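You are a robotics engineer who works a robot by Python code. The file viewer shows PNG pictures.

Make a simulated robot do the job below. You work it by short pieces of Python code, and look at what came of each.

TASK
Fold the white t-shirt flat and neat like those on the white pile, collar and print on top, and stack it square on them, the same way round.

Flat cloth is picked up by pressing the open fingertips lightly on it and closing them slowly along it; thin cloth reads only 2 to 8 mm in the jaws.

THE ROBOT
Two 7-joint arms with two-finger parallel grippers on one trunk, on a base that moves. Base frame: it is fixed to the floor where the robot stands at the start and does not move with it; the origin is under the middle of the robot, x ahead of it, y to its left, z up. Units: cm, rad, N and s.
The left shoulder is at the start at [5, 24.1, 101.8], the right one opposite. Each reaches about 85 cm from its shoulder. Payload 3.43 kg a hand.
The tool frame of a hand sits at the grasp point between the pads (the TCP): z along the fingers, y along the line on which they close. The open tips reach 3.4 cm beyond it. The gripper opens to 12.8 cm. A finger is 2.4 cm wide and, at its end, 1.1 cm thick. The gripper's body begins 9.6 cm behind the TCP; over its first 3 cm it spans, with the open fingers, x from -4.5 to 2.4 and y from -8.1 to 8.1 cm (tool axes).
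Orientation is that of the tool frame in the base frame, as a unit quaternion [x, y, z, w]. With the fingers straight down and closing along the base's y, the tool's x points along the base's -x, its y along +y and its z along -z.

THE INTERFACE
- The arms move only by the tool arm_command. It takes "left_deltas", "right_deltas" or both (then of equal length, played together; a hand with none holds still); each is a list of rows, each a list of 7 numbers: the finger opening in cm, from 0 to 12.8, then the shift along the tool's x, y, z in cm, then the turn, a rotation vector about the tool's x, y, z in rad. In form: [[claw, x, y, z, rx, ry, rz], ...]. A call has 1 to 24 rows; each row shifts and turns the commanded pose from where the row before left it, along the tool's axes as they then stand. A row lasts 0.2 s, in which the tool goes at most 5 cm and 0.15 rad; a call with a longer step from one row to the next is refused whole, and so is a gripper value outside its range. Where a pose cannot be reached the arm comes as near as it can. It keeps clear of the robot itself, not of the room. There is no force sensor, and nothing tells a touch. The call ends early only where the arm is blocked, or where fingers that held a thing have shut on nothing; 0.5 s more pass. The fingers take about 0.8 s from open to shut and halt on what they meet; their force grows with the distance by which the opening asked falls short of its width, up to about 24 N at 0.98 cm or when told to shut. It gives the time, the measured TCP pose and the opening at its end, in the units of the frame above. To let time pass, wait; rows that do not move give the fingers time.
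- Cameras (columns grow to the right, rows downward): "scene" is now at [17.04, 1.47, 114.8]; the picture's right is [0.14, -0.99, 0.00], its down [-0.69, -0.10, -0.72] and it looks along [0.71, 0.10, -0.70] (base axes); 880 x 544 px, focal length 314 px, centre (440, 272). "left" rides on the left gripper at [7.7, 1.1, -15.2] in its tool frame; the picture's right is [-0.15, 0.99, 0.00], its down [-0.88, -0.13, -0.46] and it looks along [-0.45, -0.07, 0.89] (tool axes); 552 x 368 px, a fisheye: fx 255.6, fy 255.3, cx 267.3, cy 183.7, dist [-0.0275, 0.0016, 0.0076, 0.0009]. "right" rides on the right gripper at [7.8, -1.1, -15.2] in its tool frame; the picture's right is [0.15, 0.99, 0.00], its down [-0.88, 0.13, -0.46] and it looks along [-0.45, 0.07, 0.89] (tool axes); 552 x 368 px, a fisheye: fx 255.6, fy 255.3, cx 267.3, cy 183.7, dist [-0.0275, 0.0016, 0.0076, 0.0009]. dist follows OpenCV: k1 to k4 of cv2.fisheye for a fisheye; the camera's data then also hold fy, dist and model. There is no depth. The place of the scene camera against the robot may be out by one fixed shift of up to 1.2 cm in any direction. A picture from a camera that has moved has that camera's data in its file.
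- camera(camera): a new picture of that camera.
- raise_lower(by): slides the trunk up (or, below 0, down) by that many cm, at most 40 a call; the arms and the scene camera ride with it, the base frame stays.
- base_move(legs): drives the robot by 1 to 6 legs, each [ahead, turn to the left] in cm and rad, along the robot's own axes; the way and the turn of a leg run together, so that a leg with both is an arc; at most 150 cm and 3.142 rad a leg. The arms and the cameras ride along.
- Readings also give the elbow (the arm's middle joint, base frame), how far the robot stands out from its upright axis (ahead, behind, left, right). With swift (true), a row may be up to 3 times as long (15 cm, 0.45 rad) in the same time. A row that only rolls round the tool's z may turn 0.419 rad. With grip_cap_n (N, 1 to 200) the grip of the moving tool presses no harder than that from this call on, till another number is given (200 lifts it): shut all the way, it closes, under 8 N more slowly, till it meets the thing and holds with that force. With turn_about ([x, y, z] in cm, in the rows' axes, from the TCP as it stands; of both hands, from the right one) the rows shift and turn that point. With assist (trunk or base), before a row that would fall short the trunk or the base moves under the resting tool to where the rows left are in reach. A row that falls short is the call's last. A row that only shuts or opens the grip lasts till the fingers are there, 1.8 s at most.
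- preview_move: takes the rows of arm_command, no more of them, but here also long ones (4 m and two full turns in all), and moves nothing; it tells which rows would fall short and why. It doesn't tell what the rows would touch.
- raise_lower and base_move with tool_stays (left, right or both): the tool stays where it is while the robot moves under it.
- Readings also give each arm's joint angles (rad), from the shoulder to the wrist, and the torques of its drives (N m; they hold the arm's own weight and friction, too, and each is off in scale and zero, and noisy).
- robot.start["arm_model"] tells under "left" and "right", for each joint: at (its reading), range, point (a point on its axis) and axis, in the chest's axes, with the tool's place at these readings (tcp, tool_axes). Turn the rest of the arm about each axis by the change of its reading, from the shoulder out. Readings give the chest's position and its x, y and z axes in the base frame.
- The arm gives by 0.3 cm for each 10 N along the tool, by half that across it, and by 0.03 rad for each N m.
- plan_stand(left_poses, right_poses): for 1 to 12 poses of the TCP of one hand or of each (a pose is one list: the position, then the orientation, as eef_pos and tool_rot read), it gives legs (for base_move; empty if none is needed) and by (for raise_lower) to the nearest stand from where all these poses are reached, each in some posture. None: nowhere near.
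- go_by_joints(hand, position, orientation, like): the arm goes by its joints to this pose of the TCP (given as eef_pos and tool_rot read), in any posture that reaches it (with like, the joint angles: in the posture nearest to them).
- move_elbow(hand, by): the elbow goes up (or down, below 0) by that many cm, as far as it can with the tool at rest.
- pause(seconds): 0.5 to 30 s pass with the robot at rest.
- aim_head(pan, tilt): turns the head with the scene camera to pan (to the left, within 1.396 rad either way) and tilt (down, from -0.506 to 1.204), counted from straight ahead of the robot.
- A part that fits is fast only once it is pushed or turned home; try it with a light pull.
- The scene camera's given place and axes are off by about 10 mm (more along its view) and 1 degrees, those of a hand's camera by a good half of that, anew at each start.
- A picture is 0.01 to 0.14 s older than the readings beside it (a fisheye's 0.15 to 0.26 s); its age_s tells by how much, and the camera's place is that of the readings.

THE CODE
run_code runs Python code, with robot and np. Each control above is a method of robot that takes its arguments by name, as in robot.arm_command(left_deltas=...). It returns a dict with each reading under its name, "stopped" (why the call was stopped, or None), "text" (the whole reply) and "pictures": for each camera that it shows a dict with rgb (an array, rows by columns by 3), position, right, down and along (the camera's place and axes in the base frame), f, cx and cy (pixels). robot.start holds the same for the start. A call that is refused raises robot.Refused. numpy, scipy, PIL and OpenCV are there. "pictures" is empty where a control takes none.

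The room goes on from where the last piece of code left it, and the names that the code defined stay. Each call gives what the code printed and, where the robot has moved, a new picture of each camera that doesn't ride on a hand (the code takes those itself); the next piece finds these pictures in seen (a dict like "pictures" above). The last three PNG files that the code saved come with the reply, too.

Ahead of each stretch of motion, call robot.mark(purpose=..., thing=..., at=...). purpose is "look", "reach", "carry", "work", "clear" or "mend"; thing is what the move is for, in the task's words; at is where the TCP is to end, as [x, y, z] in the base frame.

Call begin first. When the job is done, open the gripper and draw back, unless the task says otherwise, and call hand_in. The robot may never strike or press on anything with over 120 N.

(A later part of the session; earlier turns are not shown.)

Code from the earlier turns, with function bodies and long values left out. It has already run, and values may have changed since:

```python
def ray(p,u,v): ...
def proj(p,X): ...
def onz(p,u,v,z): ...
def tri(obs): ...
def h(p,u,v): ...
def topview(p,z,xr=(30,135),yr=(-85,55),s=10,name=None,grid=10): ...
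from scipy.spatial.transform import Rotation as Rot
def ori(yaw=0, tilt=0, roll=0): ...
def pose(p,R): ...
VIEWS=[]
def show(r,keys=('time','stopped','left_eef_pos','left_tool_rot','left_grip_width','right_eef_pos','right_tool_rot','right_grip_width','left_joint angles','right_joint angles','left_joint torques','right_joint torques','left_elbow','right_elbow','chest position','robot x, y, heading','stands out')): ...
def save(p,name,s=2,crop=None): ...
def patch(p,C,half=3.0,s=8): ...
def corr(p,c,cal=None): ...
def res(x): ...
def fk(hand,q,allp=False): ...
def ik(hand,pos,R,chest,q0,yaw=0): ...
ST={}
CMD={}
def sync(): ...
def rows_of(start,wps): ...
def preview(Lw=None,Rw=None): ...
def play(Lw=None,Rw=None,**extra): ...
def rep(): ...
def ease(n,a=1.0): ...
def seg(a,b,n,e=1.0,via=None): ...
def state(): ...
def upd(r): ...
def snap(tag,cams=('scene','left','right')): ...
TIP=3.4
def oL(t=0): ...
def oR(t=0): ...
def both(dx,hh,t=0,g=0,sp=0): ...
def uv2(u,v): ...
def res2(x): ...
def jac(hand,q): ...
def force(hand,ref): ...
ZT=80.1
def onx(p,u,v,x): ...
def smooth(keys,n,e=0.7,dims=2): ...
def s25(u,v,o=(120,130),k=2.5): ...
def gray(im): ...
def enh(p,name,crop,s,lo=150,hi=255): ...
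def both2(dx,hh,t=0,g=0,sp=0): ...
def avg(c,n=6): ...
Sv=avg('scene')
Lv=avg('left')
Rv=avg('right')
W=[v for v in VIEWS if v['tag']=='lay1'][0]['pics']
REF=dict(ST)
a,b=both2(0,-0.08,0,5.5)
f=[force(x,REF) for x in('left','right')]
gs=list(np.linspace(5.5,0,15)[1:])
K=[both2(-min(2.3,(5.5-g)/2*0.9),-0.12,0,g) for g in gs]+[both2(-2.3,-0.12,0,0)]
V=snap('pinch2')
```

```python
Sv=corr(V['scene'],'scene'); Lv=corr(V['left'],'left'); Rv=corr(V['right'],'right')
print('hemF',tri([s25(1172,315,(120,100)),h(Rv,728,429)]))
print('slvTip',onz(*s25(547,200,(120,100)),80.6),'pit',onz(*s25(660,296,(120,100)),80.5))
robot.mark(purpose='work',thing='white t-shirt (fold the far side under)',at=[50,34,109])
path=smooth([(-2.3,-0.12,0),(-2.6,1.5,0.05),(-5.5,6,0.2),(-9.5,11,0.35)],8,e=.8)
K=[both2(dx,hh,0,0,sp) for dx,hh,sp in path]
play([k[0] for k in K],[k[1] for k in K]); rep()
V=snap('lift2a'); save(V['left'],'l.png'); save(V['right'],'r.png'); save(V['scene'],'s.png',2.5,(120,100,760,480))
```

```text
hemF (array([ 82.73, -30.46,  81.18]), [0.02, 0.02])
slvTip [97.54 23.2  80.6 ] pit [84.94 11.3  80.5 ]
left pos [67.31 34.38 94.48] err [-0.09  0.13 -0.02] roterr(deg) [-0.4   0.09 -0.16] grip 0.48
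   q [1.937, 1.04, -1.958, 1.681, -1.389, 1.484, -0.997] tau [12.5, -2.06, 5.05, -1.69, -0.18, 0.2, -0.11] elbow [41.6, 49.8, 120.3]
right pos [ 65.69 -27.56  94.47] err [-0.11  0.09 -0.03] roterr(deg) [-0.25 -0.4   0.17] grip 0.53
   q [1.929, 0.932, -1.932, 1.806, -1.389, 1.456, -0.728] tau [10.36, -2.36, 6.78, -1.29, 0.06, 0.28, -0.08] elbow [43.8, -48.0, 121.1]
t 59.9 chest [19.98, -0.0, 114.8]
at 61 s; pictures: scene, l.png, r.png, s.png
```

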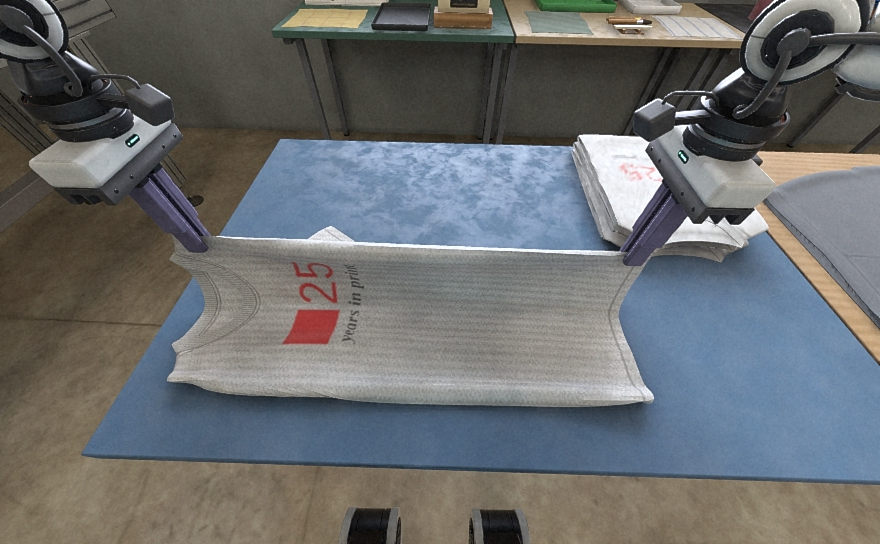

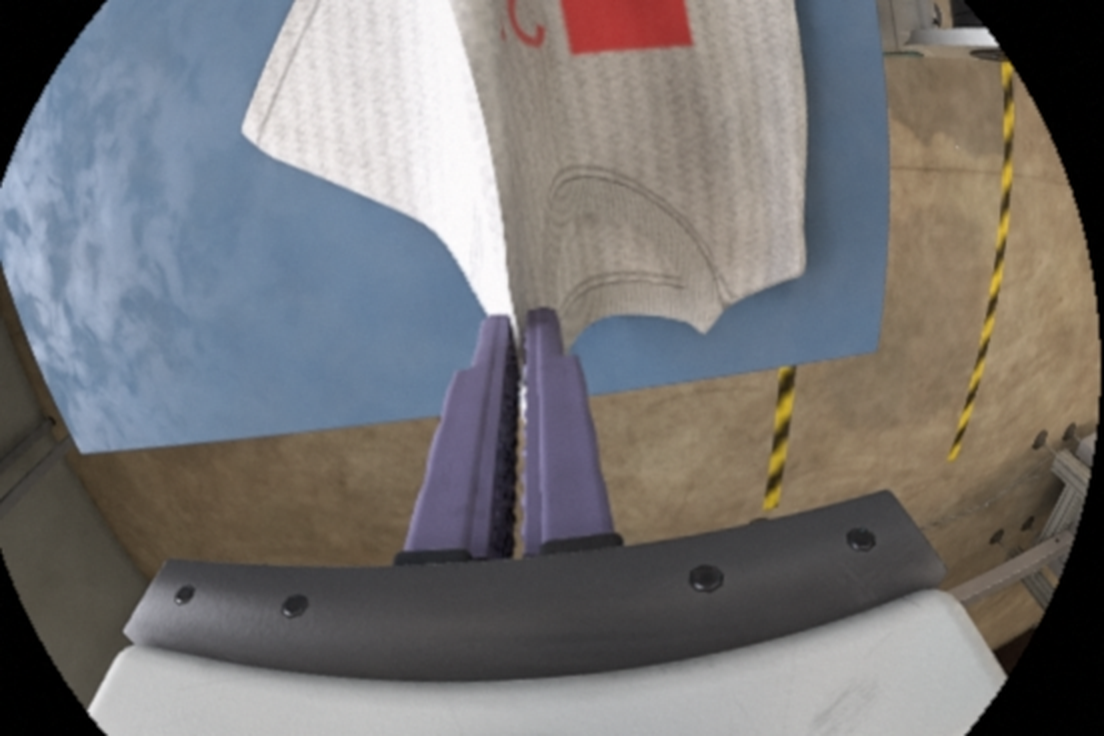

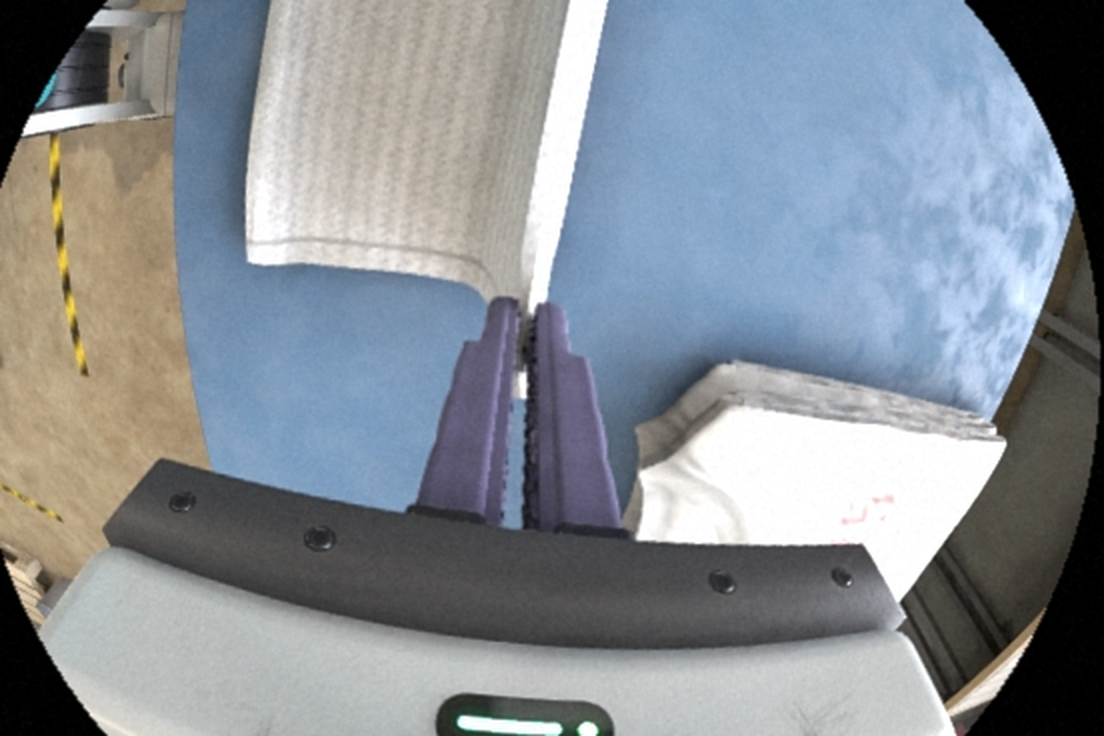

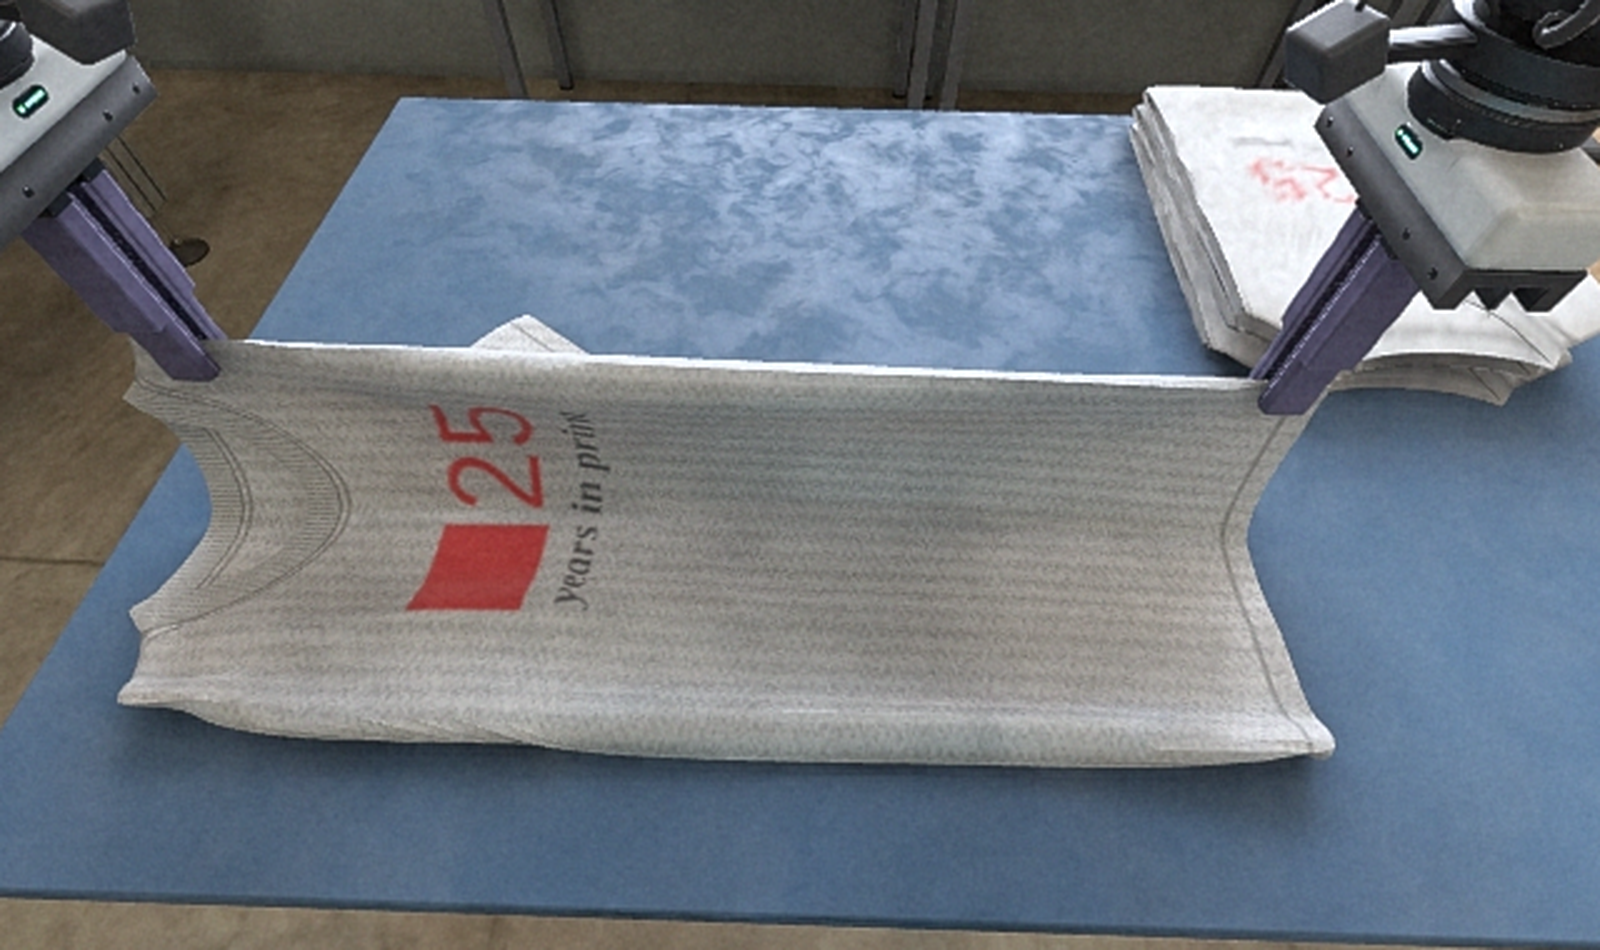

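```python
path=smooth([(-9.5,11,0.35),(-16,17.5,0.4),(-22,22.5,0.4),(-26,25.5,0.4)],12,e=.9)
K=[both2(dx,hh,0,0,sp) for dx,hh,sp in path]
pr=preview([k[0] for k in K],[k[1] for k in K])
if 'every row is in reach' in pr['text']:
    play([k[0] for k in K],[k[1] for k in K]); rep()
    V=snap('lift2b'); save(V['left'],'l.png'); save(V['right'],'r.png')
```

```text
every row is in reach
left pos [ 50.81  34.5  109.  ] err [-0.09  0.2   0.  ] roterr(deg) [ 0.16 -0.   -0.32] grip 0.48
   q [2.358, 1.36, -1.77, 2.133, -1.108, 1.958, -0.745] tau [6.68, -5.72, 4.26, -2.42, -0.04, 0.24, -0.09] elbow [31.4, 54.0, 120.5]
right pos [ 49.13 -27.58 108.91] err [-0.17  0.12 -0.09] roterr(deg) [-0.17 -0.32  0.17] grip 0.53
   q [2.332, 1.197, -1.712, 2.243, -0.998, 1.834, -0.45] tau [4.94, -5.4, 4.64, -3.11, 0.05, 0.4, -0.16] elbow [34.5, -52.3, 123.7]
t 63.9 chest [20.0, -0.01, 114.79]
at 65 s; pictures: scene, l.png, r.png
```

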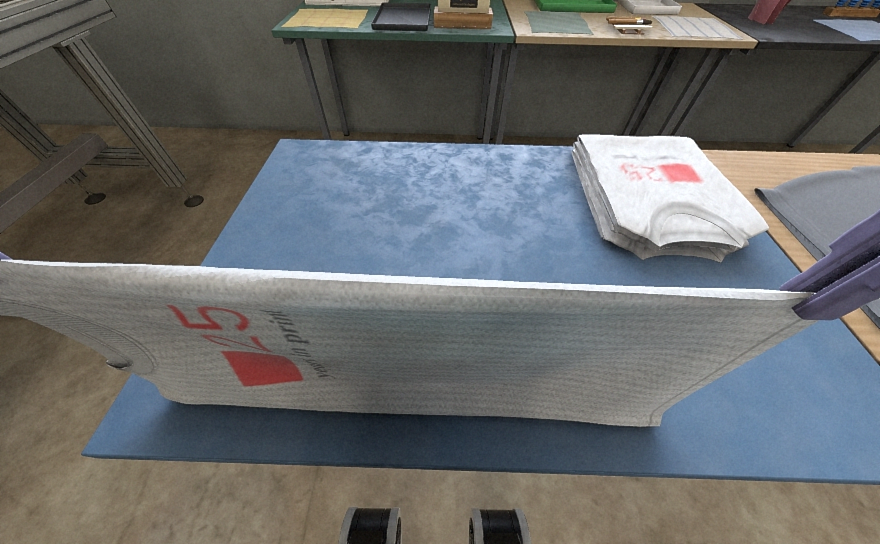

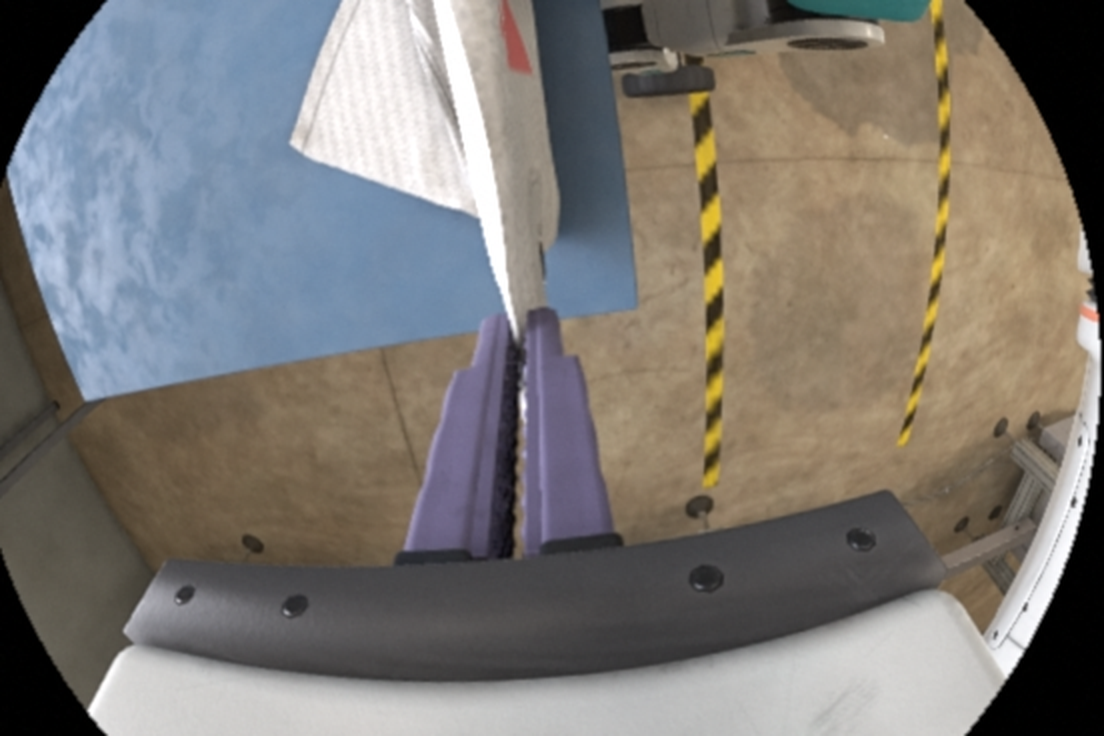

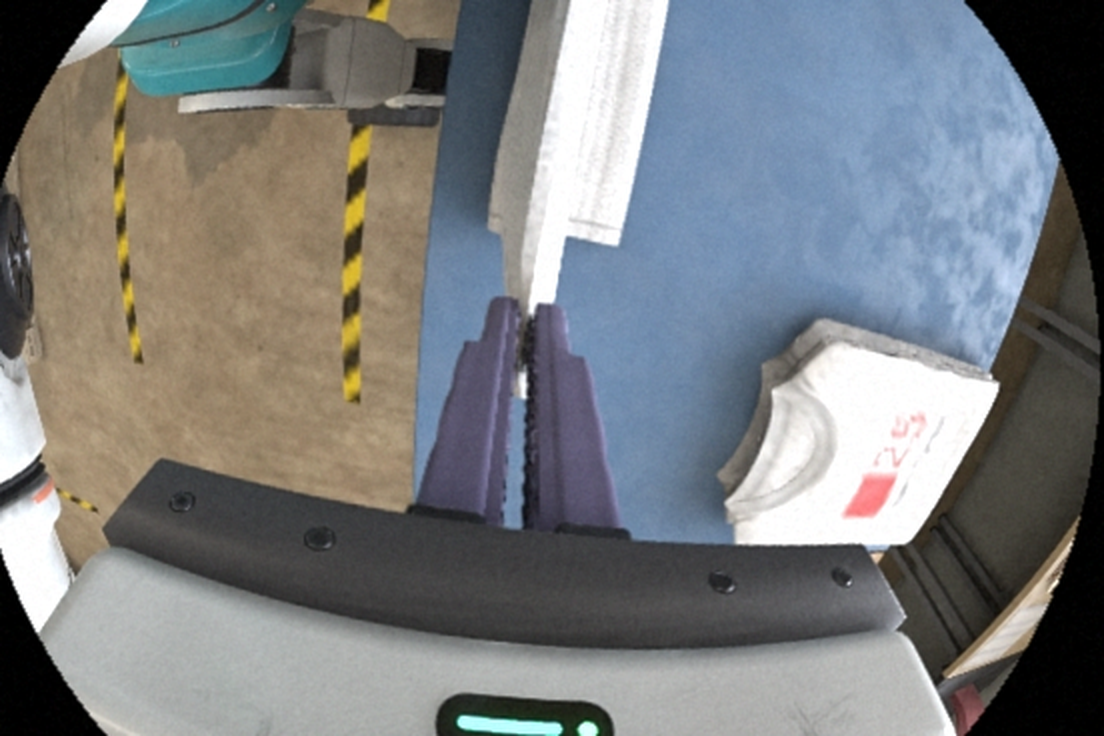

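```python
Sv=avg('scene',3); Lv=avg('left'); Rv=avg('right')
print('near sleeve tip',onz(Lv,290/2,143/2,80.6),'near flap hem corner',onz(Rv,619/2,246/2,80.6),'flap edge',onz(Rv,665/2,10/2,80.6))
print('bottom outline hem',tri([(Sv,660,426),(Rv,489/2,228/2)]))
enh(Lv,'l.png',(130,0,310,180),6,120,255)
topview(Lv,80.6,name='top.png',xr=(40,80),yr=(5,45),s=22,grid=5);
enh(Rv,'r.png',(220,0,360,160),6,120,255)
```

```text
near sleeve tip [69.91 22.64 80.6 ] near flap hem corner [ 57.41 -29.31  80.6 ] flap edge [57.85 -7.55 80.6 ]
bottom outline hem (array([ 45.81, -29.35,  80.94]), [0.18, 0.18])
at 65 s; pictures: l.png, top.png, r.png
```

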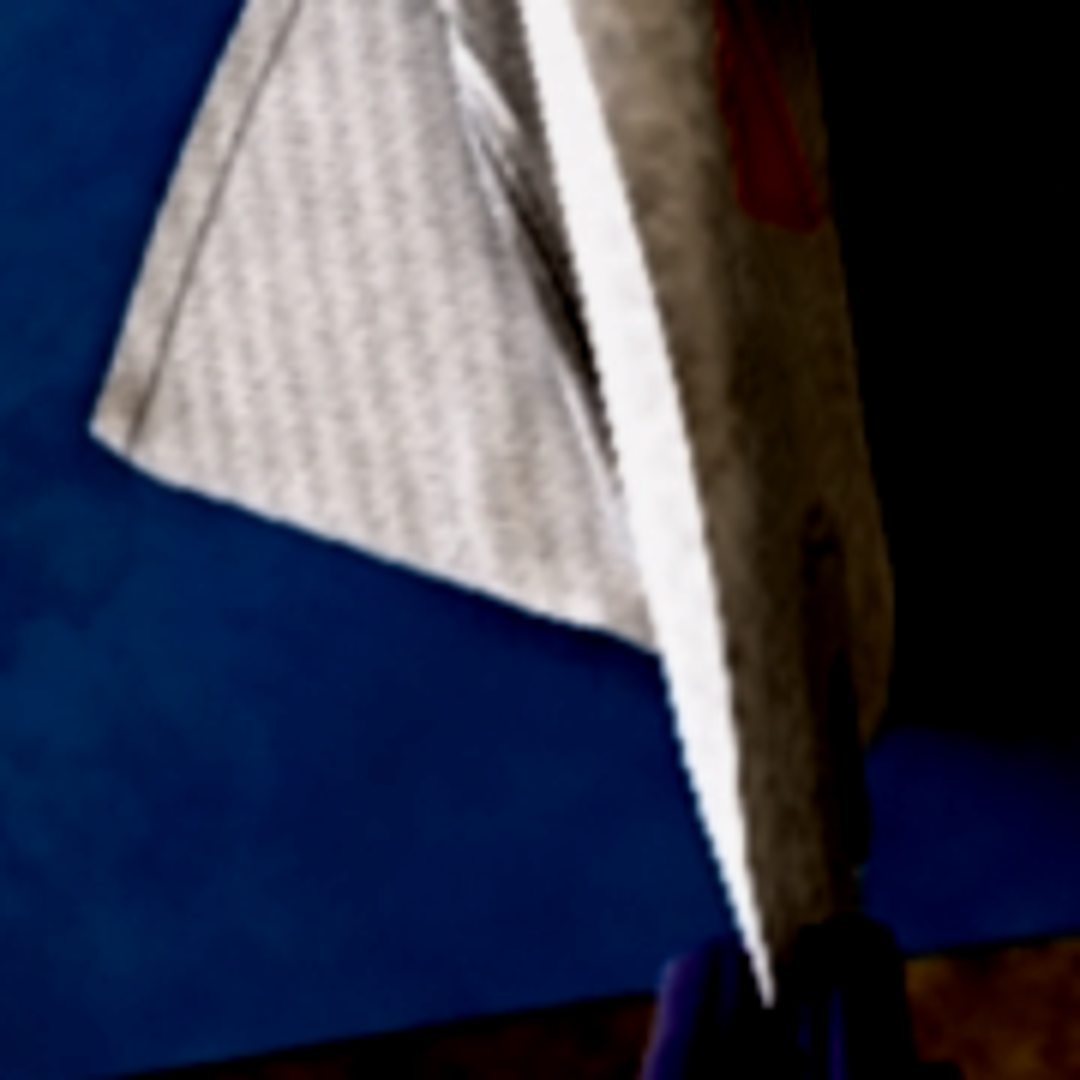

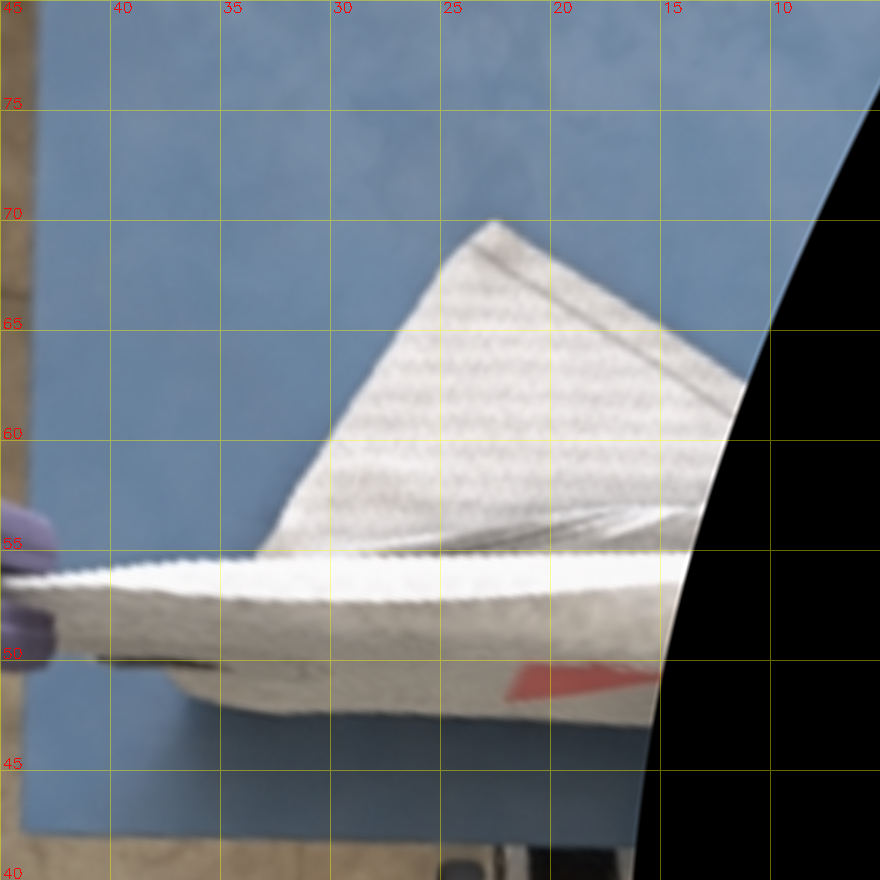

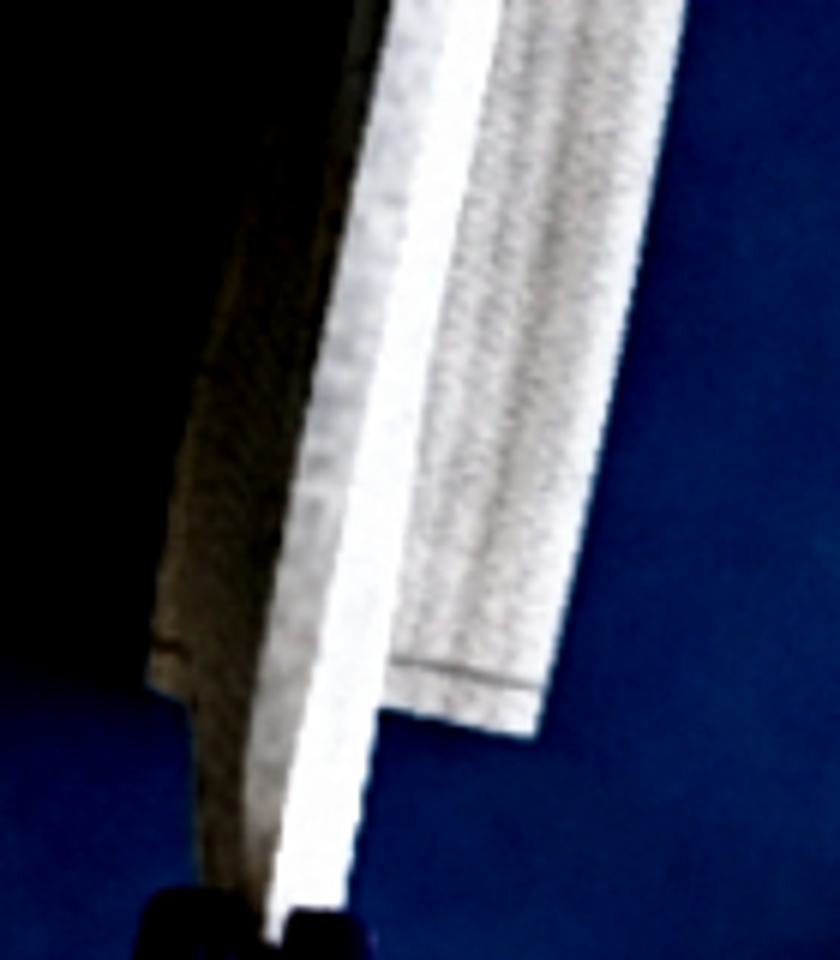

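```python
path=smooth([(-26,25.5,0,.4),(-25.2,23.8,0,.4),(-21.5,22.3,0,.4),(-16,18,-3,.4),(-10,11.5,-8,.4),(-5,5.5,-14,.35),(-1.7,1.5,-18,.25)],23,e=.7)
K=[both2(dx,hh,t,0,sp) for dx,hh,t,sp in path]
pr=preview([k[0] for k in K],[k[1] for k in K])
if 'every row is in reach' in pr['text']:
    robot.mark(purpose='work',thing='white t-shirt (fold the far side under)',at=list(K[-1][0][0]))
    play([k[0] for k in K],[k[1] for k in K]); rep()
    V=snap('lay2'); save(V['left'],'l.png'); save(V['right'],'r.png')
    Sv=corr(V['scene'],'scene'); topview(Sv,81.3,name='top.png',xr=(40,90),yr=(-40,48),s=18,grid=5);
```

```text
every row is in reach
left pos [76.16 34.22 84.84] err [-0.09  0.07  0.01] roterr(deg) [ 0.02 -0.26 -0.1 ] grip 0.48
   q [1.546, 0.44, -1.937, 0.576, -1.229, 1.656, -1.489] tau [19.38, 1.39, 2.12, -1.27, -0.12, 0.17, 0.04] elbow [53.9, 35.5, 113.3]
right pos [ 74.59 -27.42  84.86] err [-0.06  0.13  0.03] roterr(deg) [-0.37 -0.51  0.05] grip 0.53
   q [1.587, 0.438, -1.943, 0.836, -1.21, 1.602, -1.199] tau [14.67, 0.19, 4.28, -1.26, 0.02, 0.3, -0.12] elbow [53.7, -35.7, 114.5]
t 70.2 chest [19.97, -0.02, 114.75]
at 70 s; pictures: scene, l.png, r.png, top.png
```

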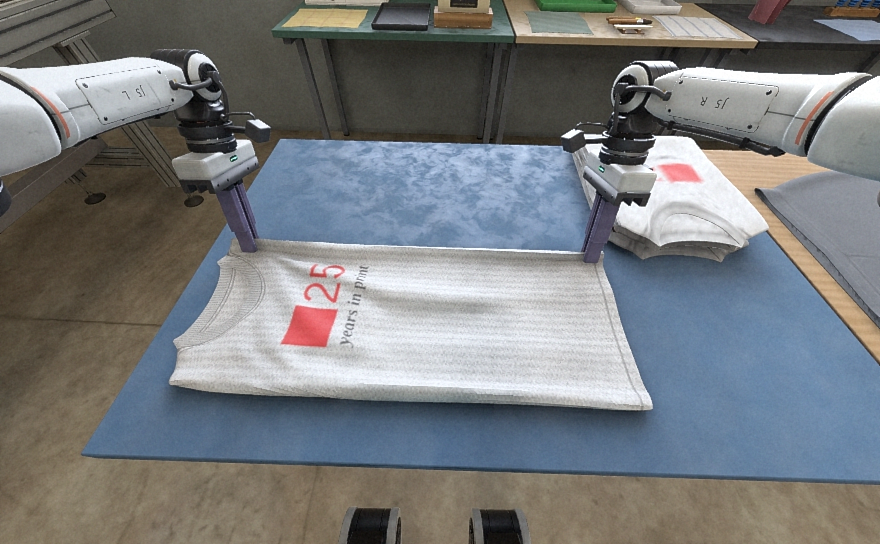

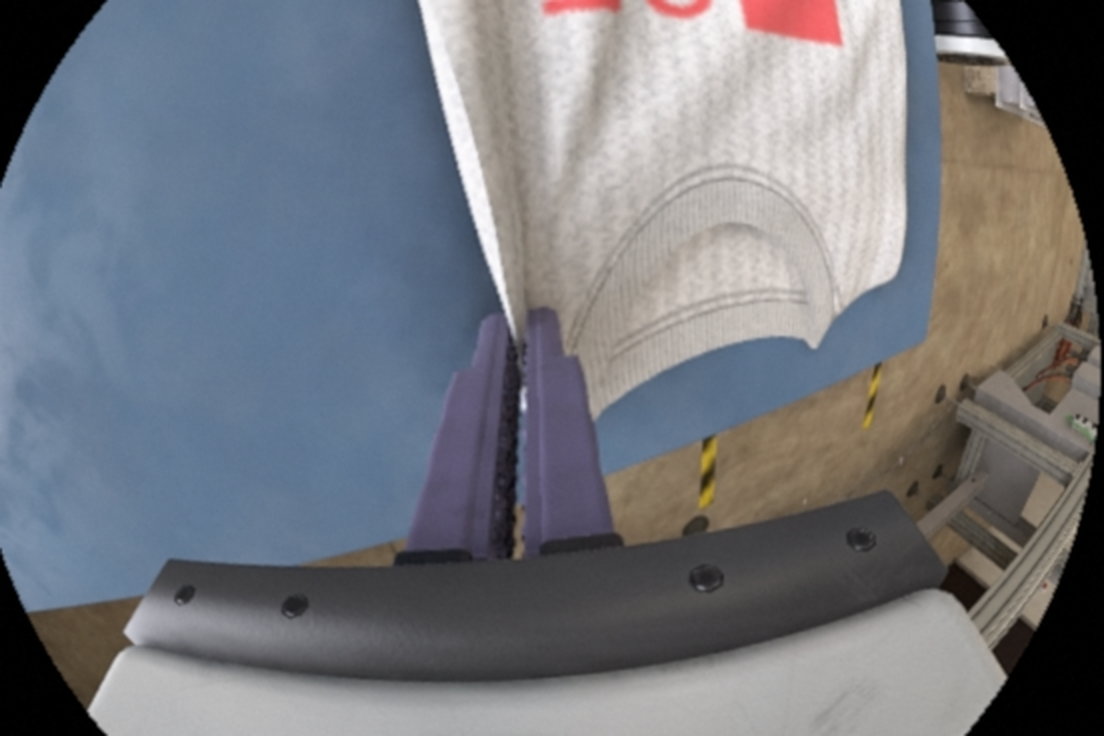

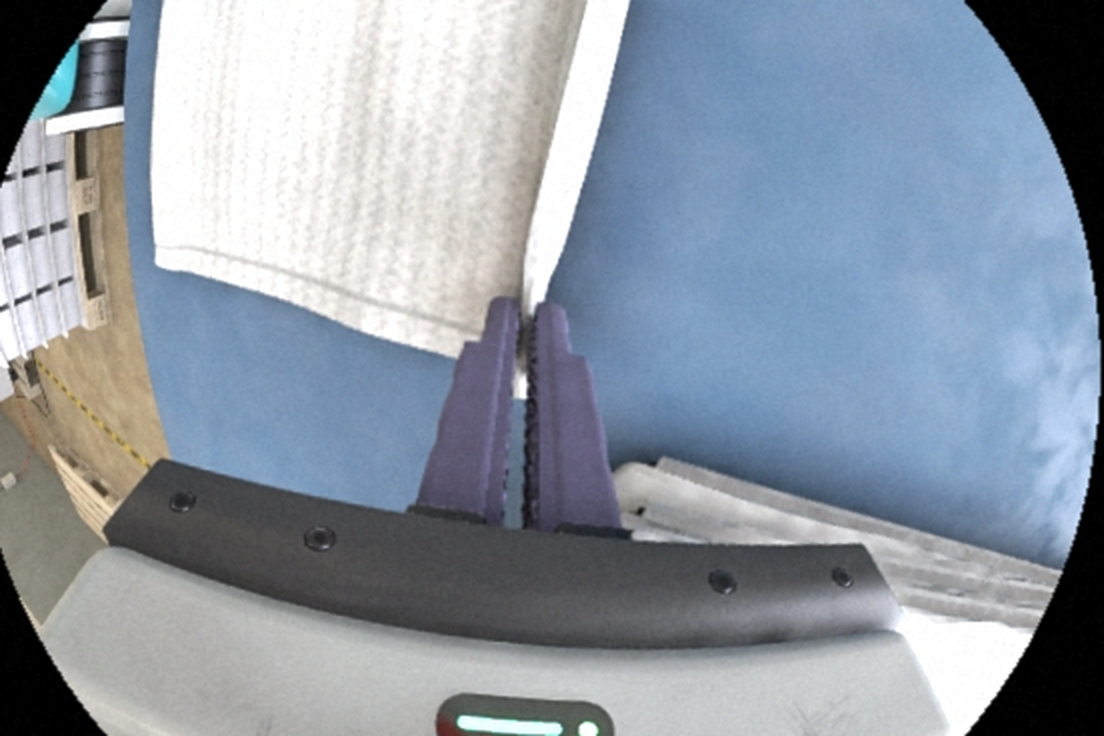

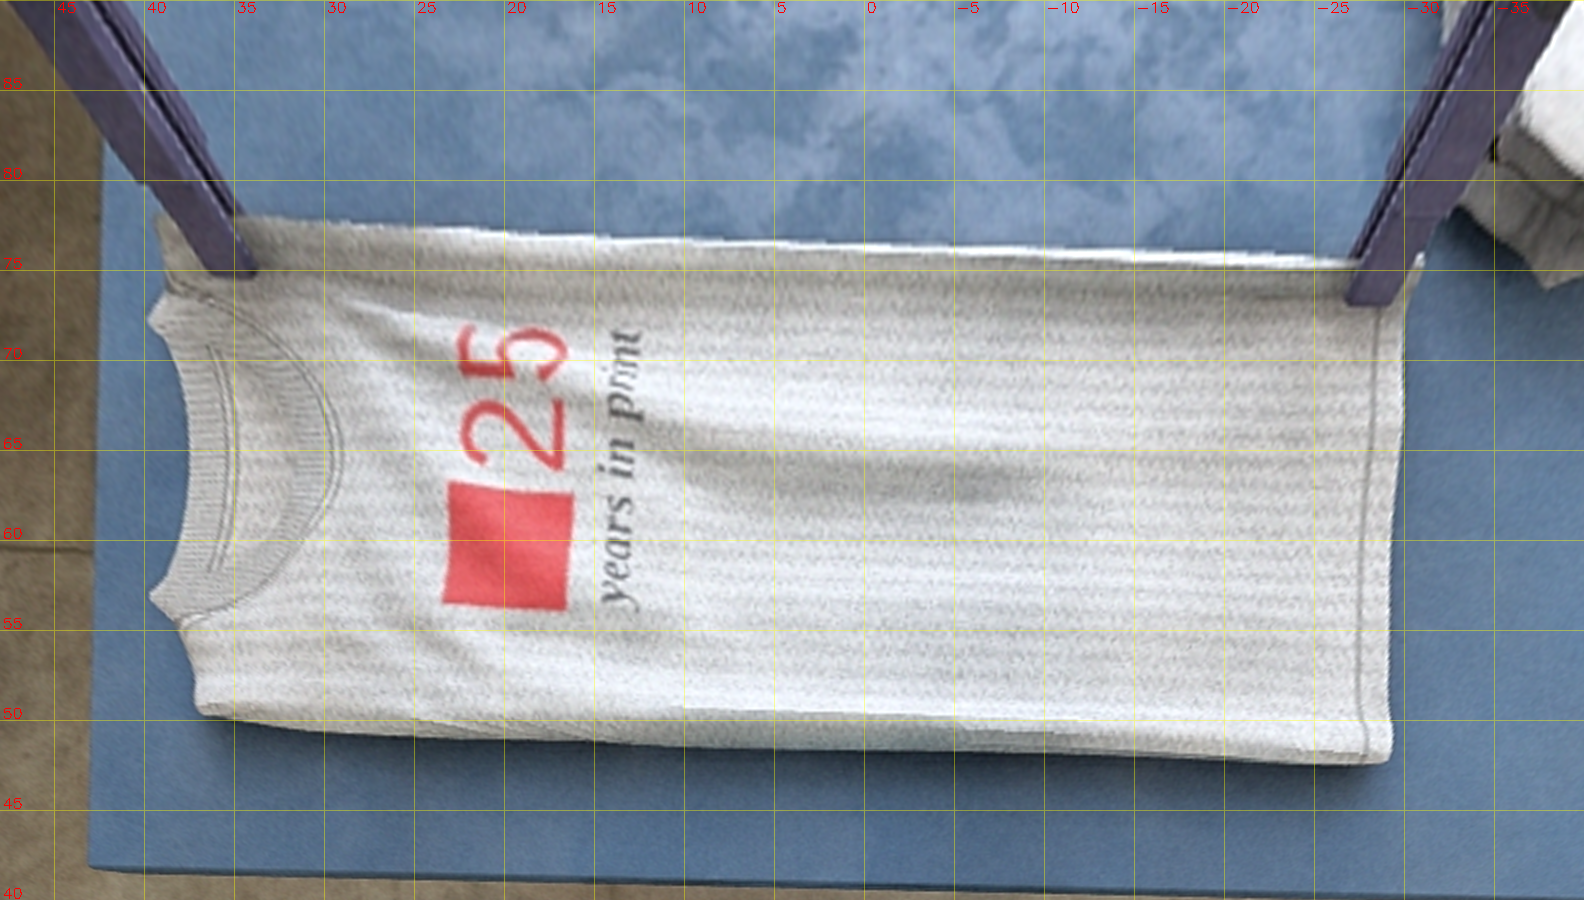

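```python
def getv(tag,c): return corr([v for v in VIEWS if v['tag']==tag][0]['pics'][c],c)
S0=corr(VIEWS[0]['pics']['scene'],'scene')
print('table feet',[onz(S0,u/2,v/2,1.0) for u,v in((697,808),(1306,922),(1357,932))])
for z in (5,10,15):
    print(z,'L wheel',[onz(getv('lift2b','left'),u/2,v/2,z) for u,v in((622,85),(715,80),(668,97))],'R wheel',[onz(getv('lift2b','right'),u/2,v/2,z) for u,v in((348,117),(440,117),(395,126))])
print('L wheel rear',tri([h(getv('lift2b','left'),715,80),h(getv('lay1','left'),822,65)]))
print('R wheel rear',tri([h(getv('lift2b','right'),348,117),h(getv('lay1','right'),243,115)]))
save(getv('lift2b','right'),'r.png',6,(30,0,260,90)); save(getv('lift2b','left'),'l.png',6,(280,0,510,90)); save(getv('lay1','right'),'r2.png',6,(0,0,230,90))
def tp(tip,R): return np.array(tip)-R.apply([0,0,TIP])
for xx,tl in ((106,60),(107,70),(108,75),(109,80)):
    for dy in (0,):
        r_=robot.plan_stand(left_poses=[pose(tp([xx,-36,90],ori(-90,tl)),ori(-90,tl))],right_poses=[pose(tp([xx,-58,90],ori(-90,tl)),ori(-90,tl))])
        print(xx,tl,r_['text'].replace('\n',' '))
```

```text
table feet [array([60.93, 40.08,  1.  ]), array([ 58.74, -63.01,   1.  ]), array([ 58.51, -70.63,   1.  ])]
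5 L wheel [array([26.42, 19.36,  5.  ]), array([ 3.73, 19.62,  5.  ]), array([16.05, 23.2 ,  5.  ])] R wheel [array([  4.8 , -21.43,   5.  ]), array([ 27.22, -20.51,   5.  ]), array([ 16.77, -23.3 ,   5.  ])]
10 L wheel [array([27.38, 19.67, 10.  ]), array([ 5.64, 19.92, 10.  ]), array([17.44, 23.35, 10.  ])] R wheel [array([  6.63, -21.36,  10.  ]), array([ 28.11, -20.47,  10.  ]), array([ 18.1 , -23.15,  10.  ])]
15 L wheel [array([28.33, 19.98, 15.  ]), array([ 7.55, 20.22, 15.  ]), array([18.83, 23.5 , 15.  ])] R wheel [array([  8.46, -21.29,  15.  ]), array([ 29.  , -20.44,  15.  ]), array([ 19.43, -23.  ,  15.  ])]
L wheel rear (array([ 8.  , 19.93, 15.71]), [0.23, 0.23])
R wheel rear (array([ 10.14, -20.53,  19.63]), [0.59, 0.59])
106 60 legs: [[0.0, -1.405], [45.62, 0.0], [0.0, 1.405]] by: 0.0
107 70 legs: [[0.0, -1.405], [45.62, 0.0], [0.0, 1.405]] by: 0.0
108 75 legs: [[0.0, -1.405], [45.62, 0.0], [0.0, 1.405]] by: 0.0
109 80 legs: [[0.0, -1.405], [45.62, 0.0], [0.0, 1.405]] by: 0.0
at 70 s; pictures: scene, r.png, l.png, r2.png
```

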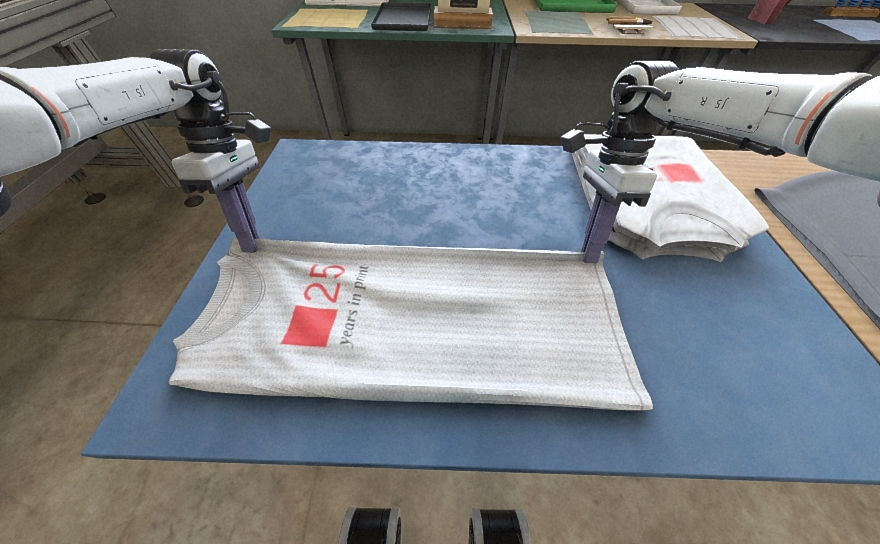

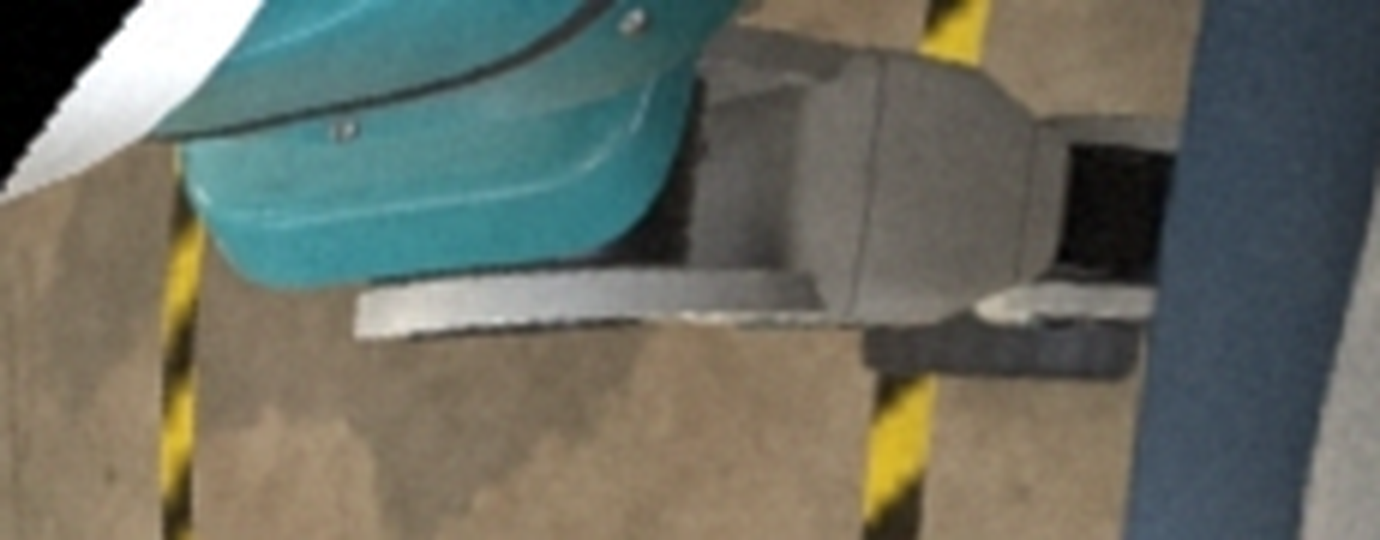

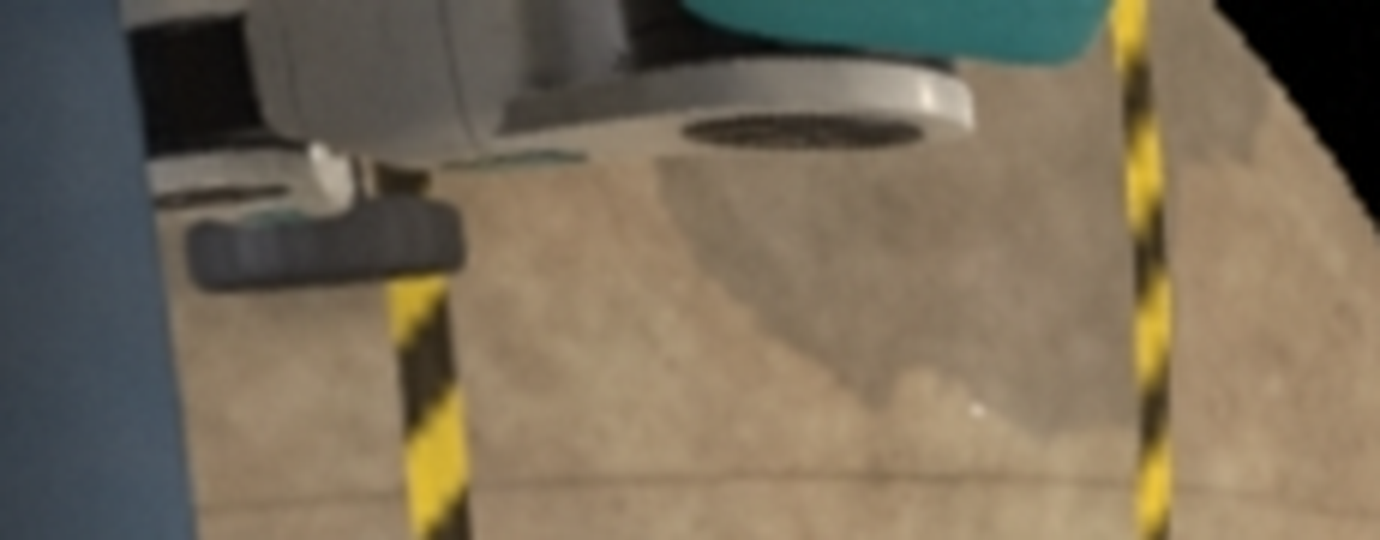

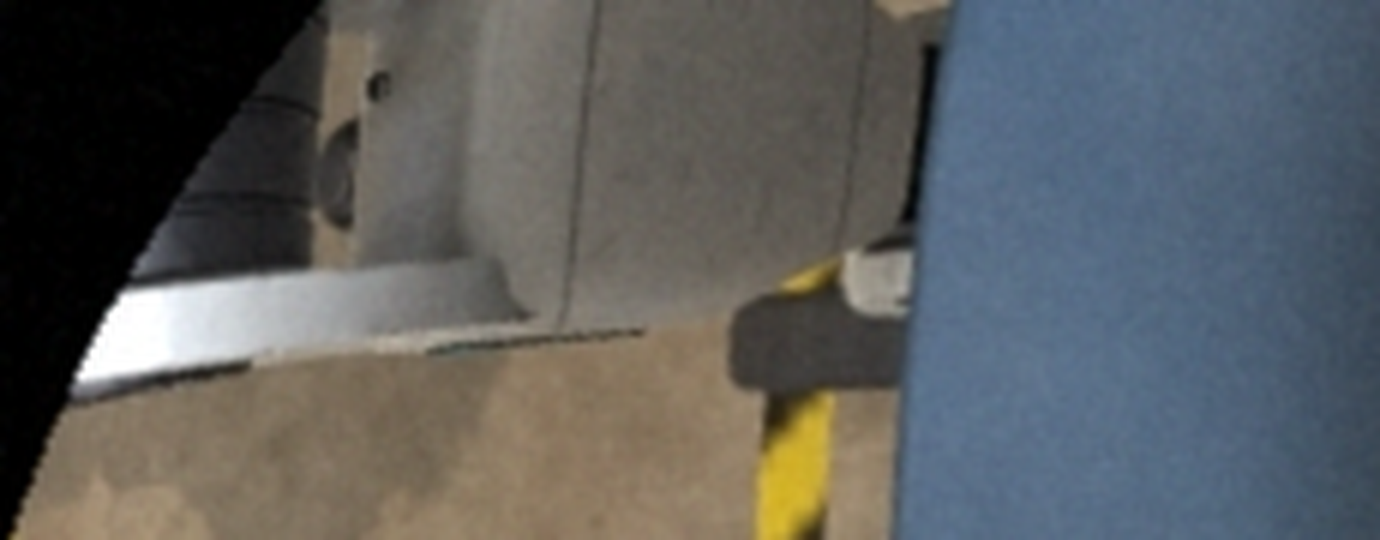

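```python
K=[both2(-1.6,1.3,-18,0,0.0),both2(-1.6,1.3,-18,2.6,0.0),both2(-1.3,2.2,-17,2.6,0),both2(-0.7,3.8,-14,2.8,0),both2(-0.3,5.8,-11,3.2,0)]
YW=-1.8
def o3(yaw=0,t=0): return ori(180+YW+yaw,t)
qL=np.array([73.2,3.7]); qR=np.array([51.4,4.4])
a=(np.r_[qL,ZT+7+TIP],o3(),7.0); b=(np.r_[qR,ZT+7+TIP],o3(),7.0)
Lw=[k[0] for k in K]+seg(K[-1][0],a,17,e=.7,via=[76,26,97]); Rw=[k[1] for k in K]+seg(K[-1][1],b,17,e=.7,via=[66,-22,97])
print(np.abs(np.array(rows_of(CMD['left'],Lw))[:,1:]).max(0),np.abs(np.array(rows_of(CMD['right'],Rw))[:,1:]).max(0))
pr=preview(Lw,Rw)
# look ahead: press, lift, turn
def pair(c,yaw,zt,t=0,g=0,half=10.9):
    R=o3(yaw,t); d=Rot.from_rotvec([0,0,np.radians(YW+yaw)]).apply([1,0,0])
    c=np.array([c[0],c[1],zt])
    return (tp(c+half*d,R),R,g),(tp(c-half*d,R),R,g)
c0=(qL+qR)/2
K3=[pair(c0,0,ZT+7),pair(c0,0,ZT),pair(c0,0,ZT+18),pair(c0,0,ZT+30),pair(c0,0,ZT+37),pair(c0+[3,-2],30,ZT+41,0),pair(c0+[4,-4],60,ZT+43,15),pair([66,0],91.8,ZT+45,30)]
preview(Lw[4::4]+[k[0] for k in K3],Rw[4::4]+[k[1] for k in K3]);
```

```text
[1.67 2.45 2.03 0.05 0.01 0.12] [1.01 3.48 2.03 0.05 0.01 0.12]
every row is in reach
left hand would fall short: row 11 (row 11: joint 3, 6 at its end (1 is at the shoulder); short by 2.1 cm and 0.192 rad; another posture of the arm reaches the last pose; with assist the robot looks for a place from which the rows are in reach)
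at 70 s; pictures: scene
```

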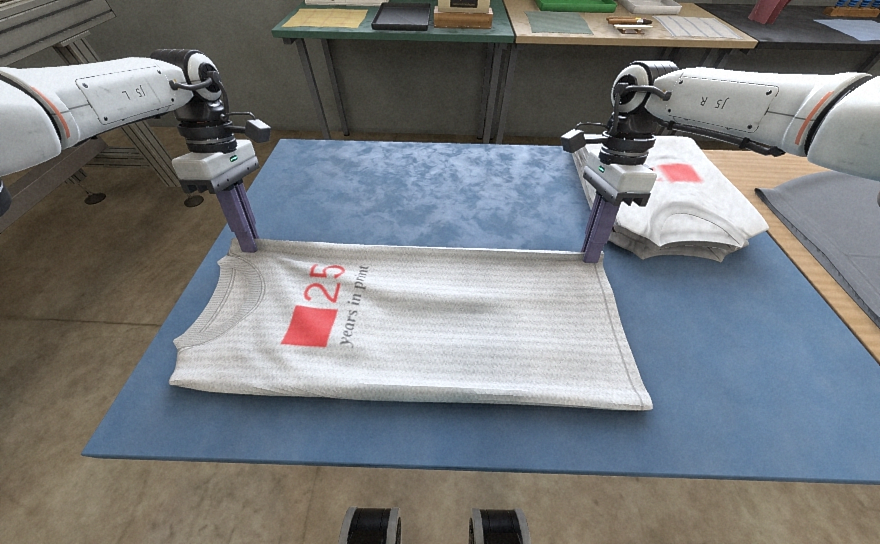

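```python
robot.mark(purpose='clear',thing='white t-shirt (far fold)',at=[77,34,89])
play(Lw[:5],Rw[:5])
robot.mark(purpose='reach',thing='white t-shirt (both edges at the half-way line)',at=[73.2,3.7,83.8])
play(Lw[5:],Rw[5:]); rep()
V=snap('hover3'); save(V['left'],'l.png'); save(V['right'],'r.png')
Sv=corr(V['scene'],'scene'); Lv=corr(V['left'],'left'); Rv=corr(V['right'],'right')
topview(Sv,81.3,name='top.png',xr=(40,90),yr=(-40,48),s=18,grid=5);
```

```text
left pos [73.07  3.79 90.54] err [-0.13  0.09  0.04] roterr(deg) [ 0.    0.   -0.15] grip 7.08
   q [1.831, 0.145, -2.026, 1.23, -1.171, 1.283, 0.937] tau [16.59, 1.71, 4.68, -2.27, 0.01, 0.02, -0.1] elbow [55.2, 26.7, 121.9]
right pos [51.36  4.5  90.38] err [-0.04  0.1  -0.12] roterr(deg) [-0.12 -0.46  0.2 ] grip 6.92
   q [1.998, 0.003, -1.953, 1.894, -1.253, 1.103, 1.756] tau [9.05, 2.49, 5.52, -1.5, 0.01, -0.04, -0.17] elbow [53.4, -22.5, 127.0]
t 76.6 chest [19.98, -0.01, 114.8]
at 77 s; pictures: scene, l.png, r.png, top.png
```

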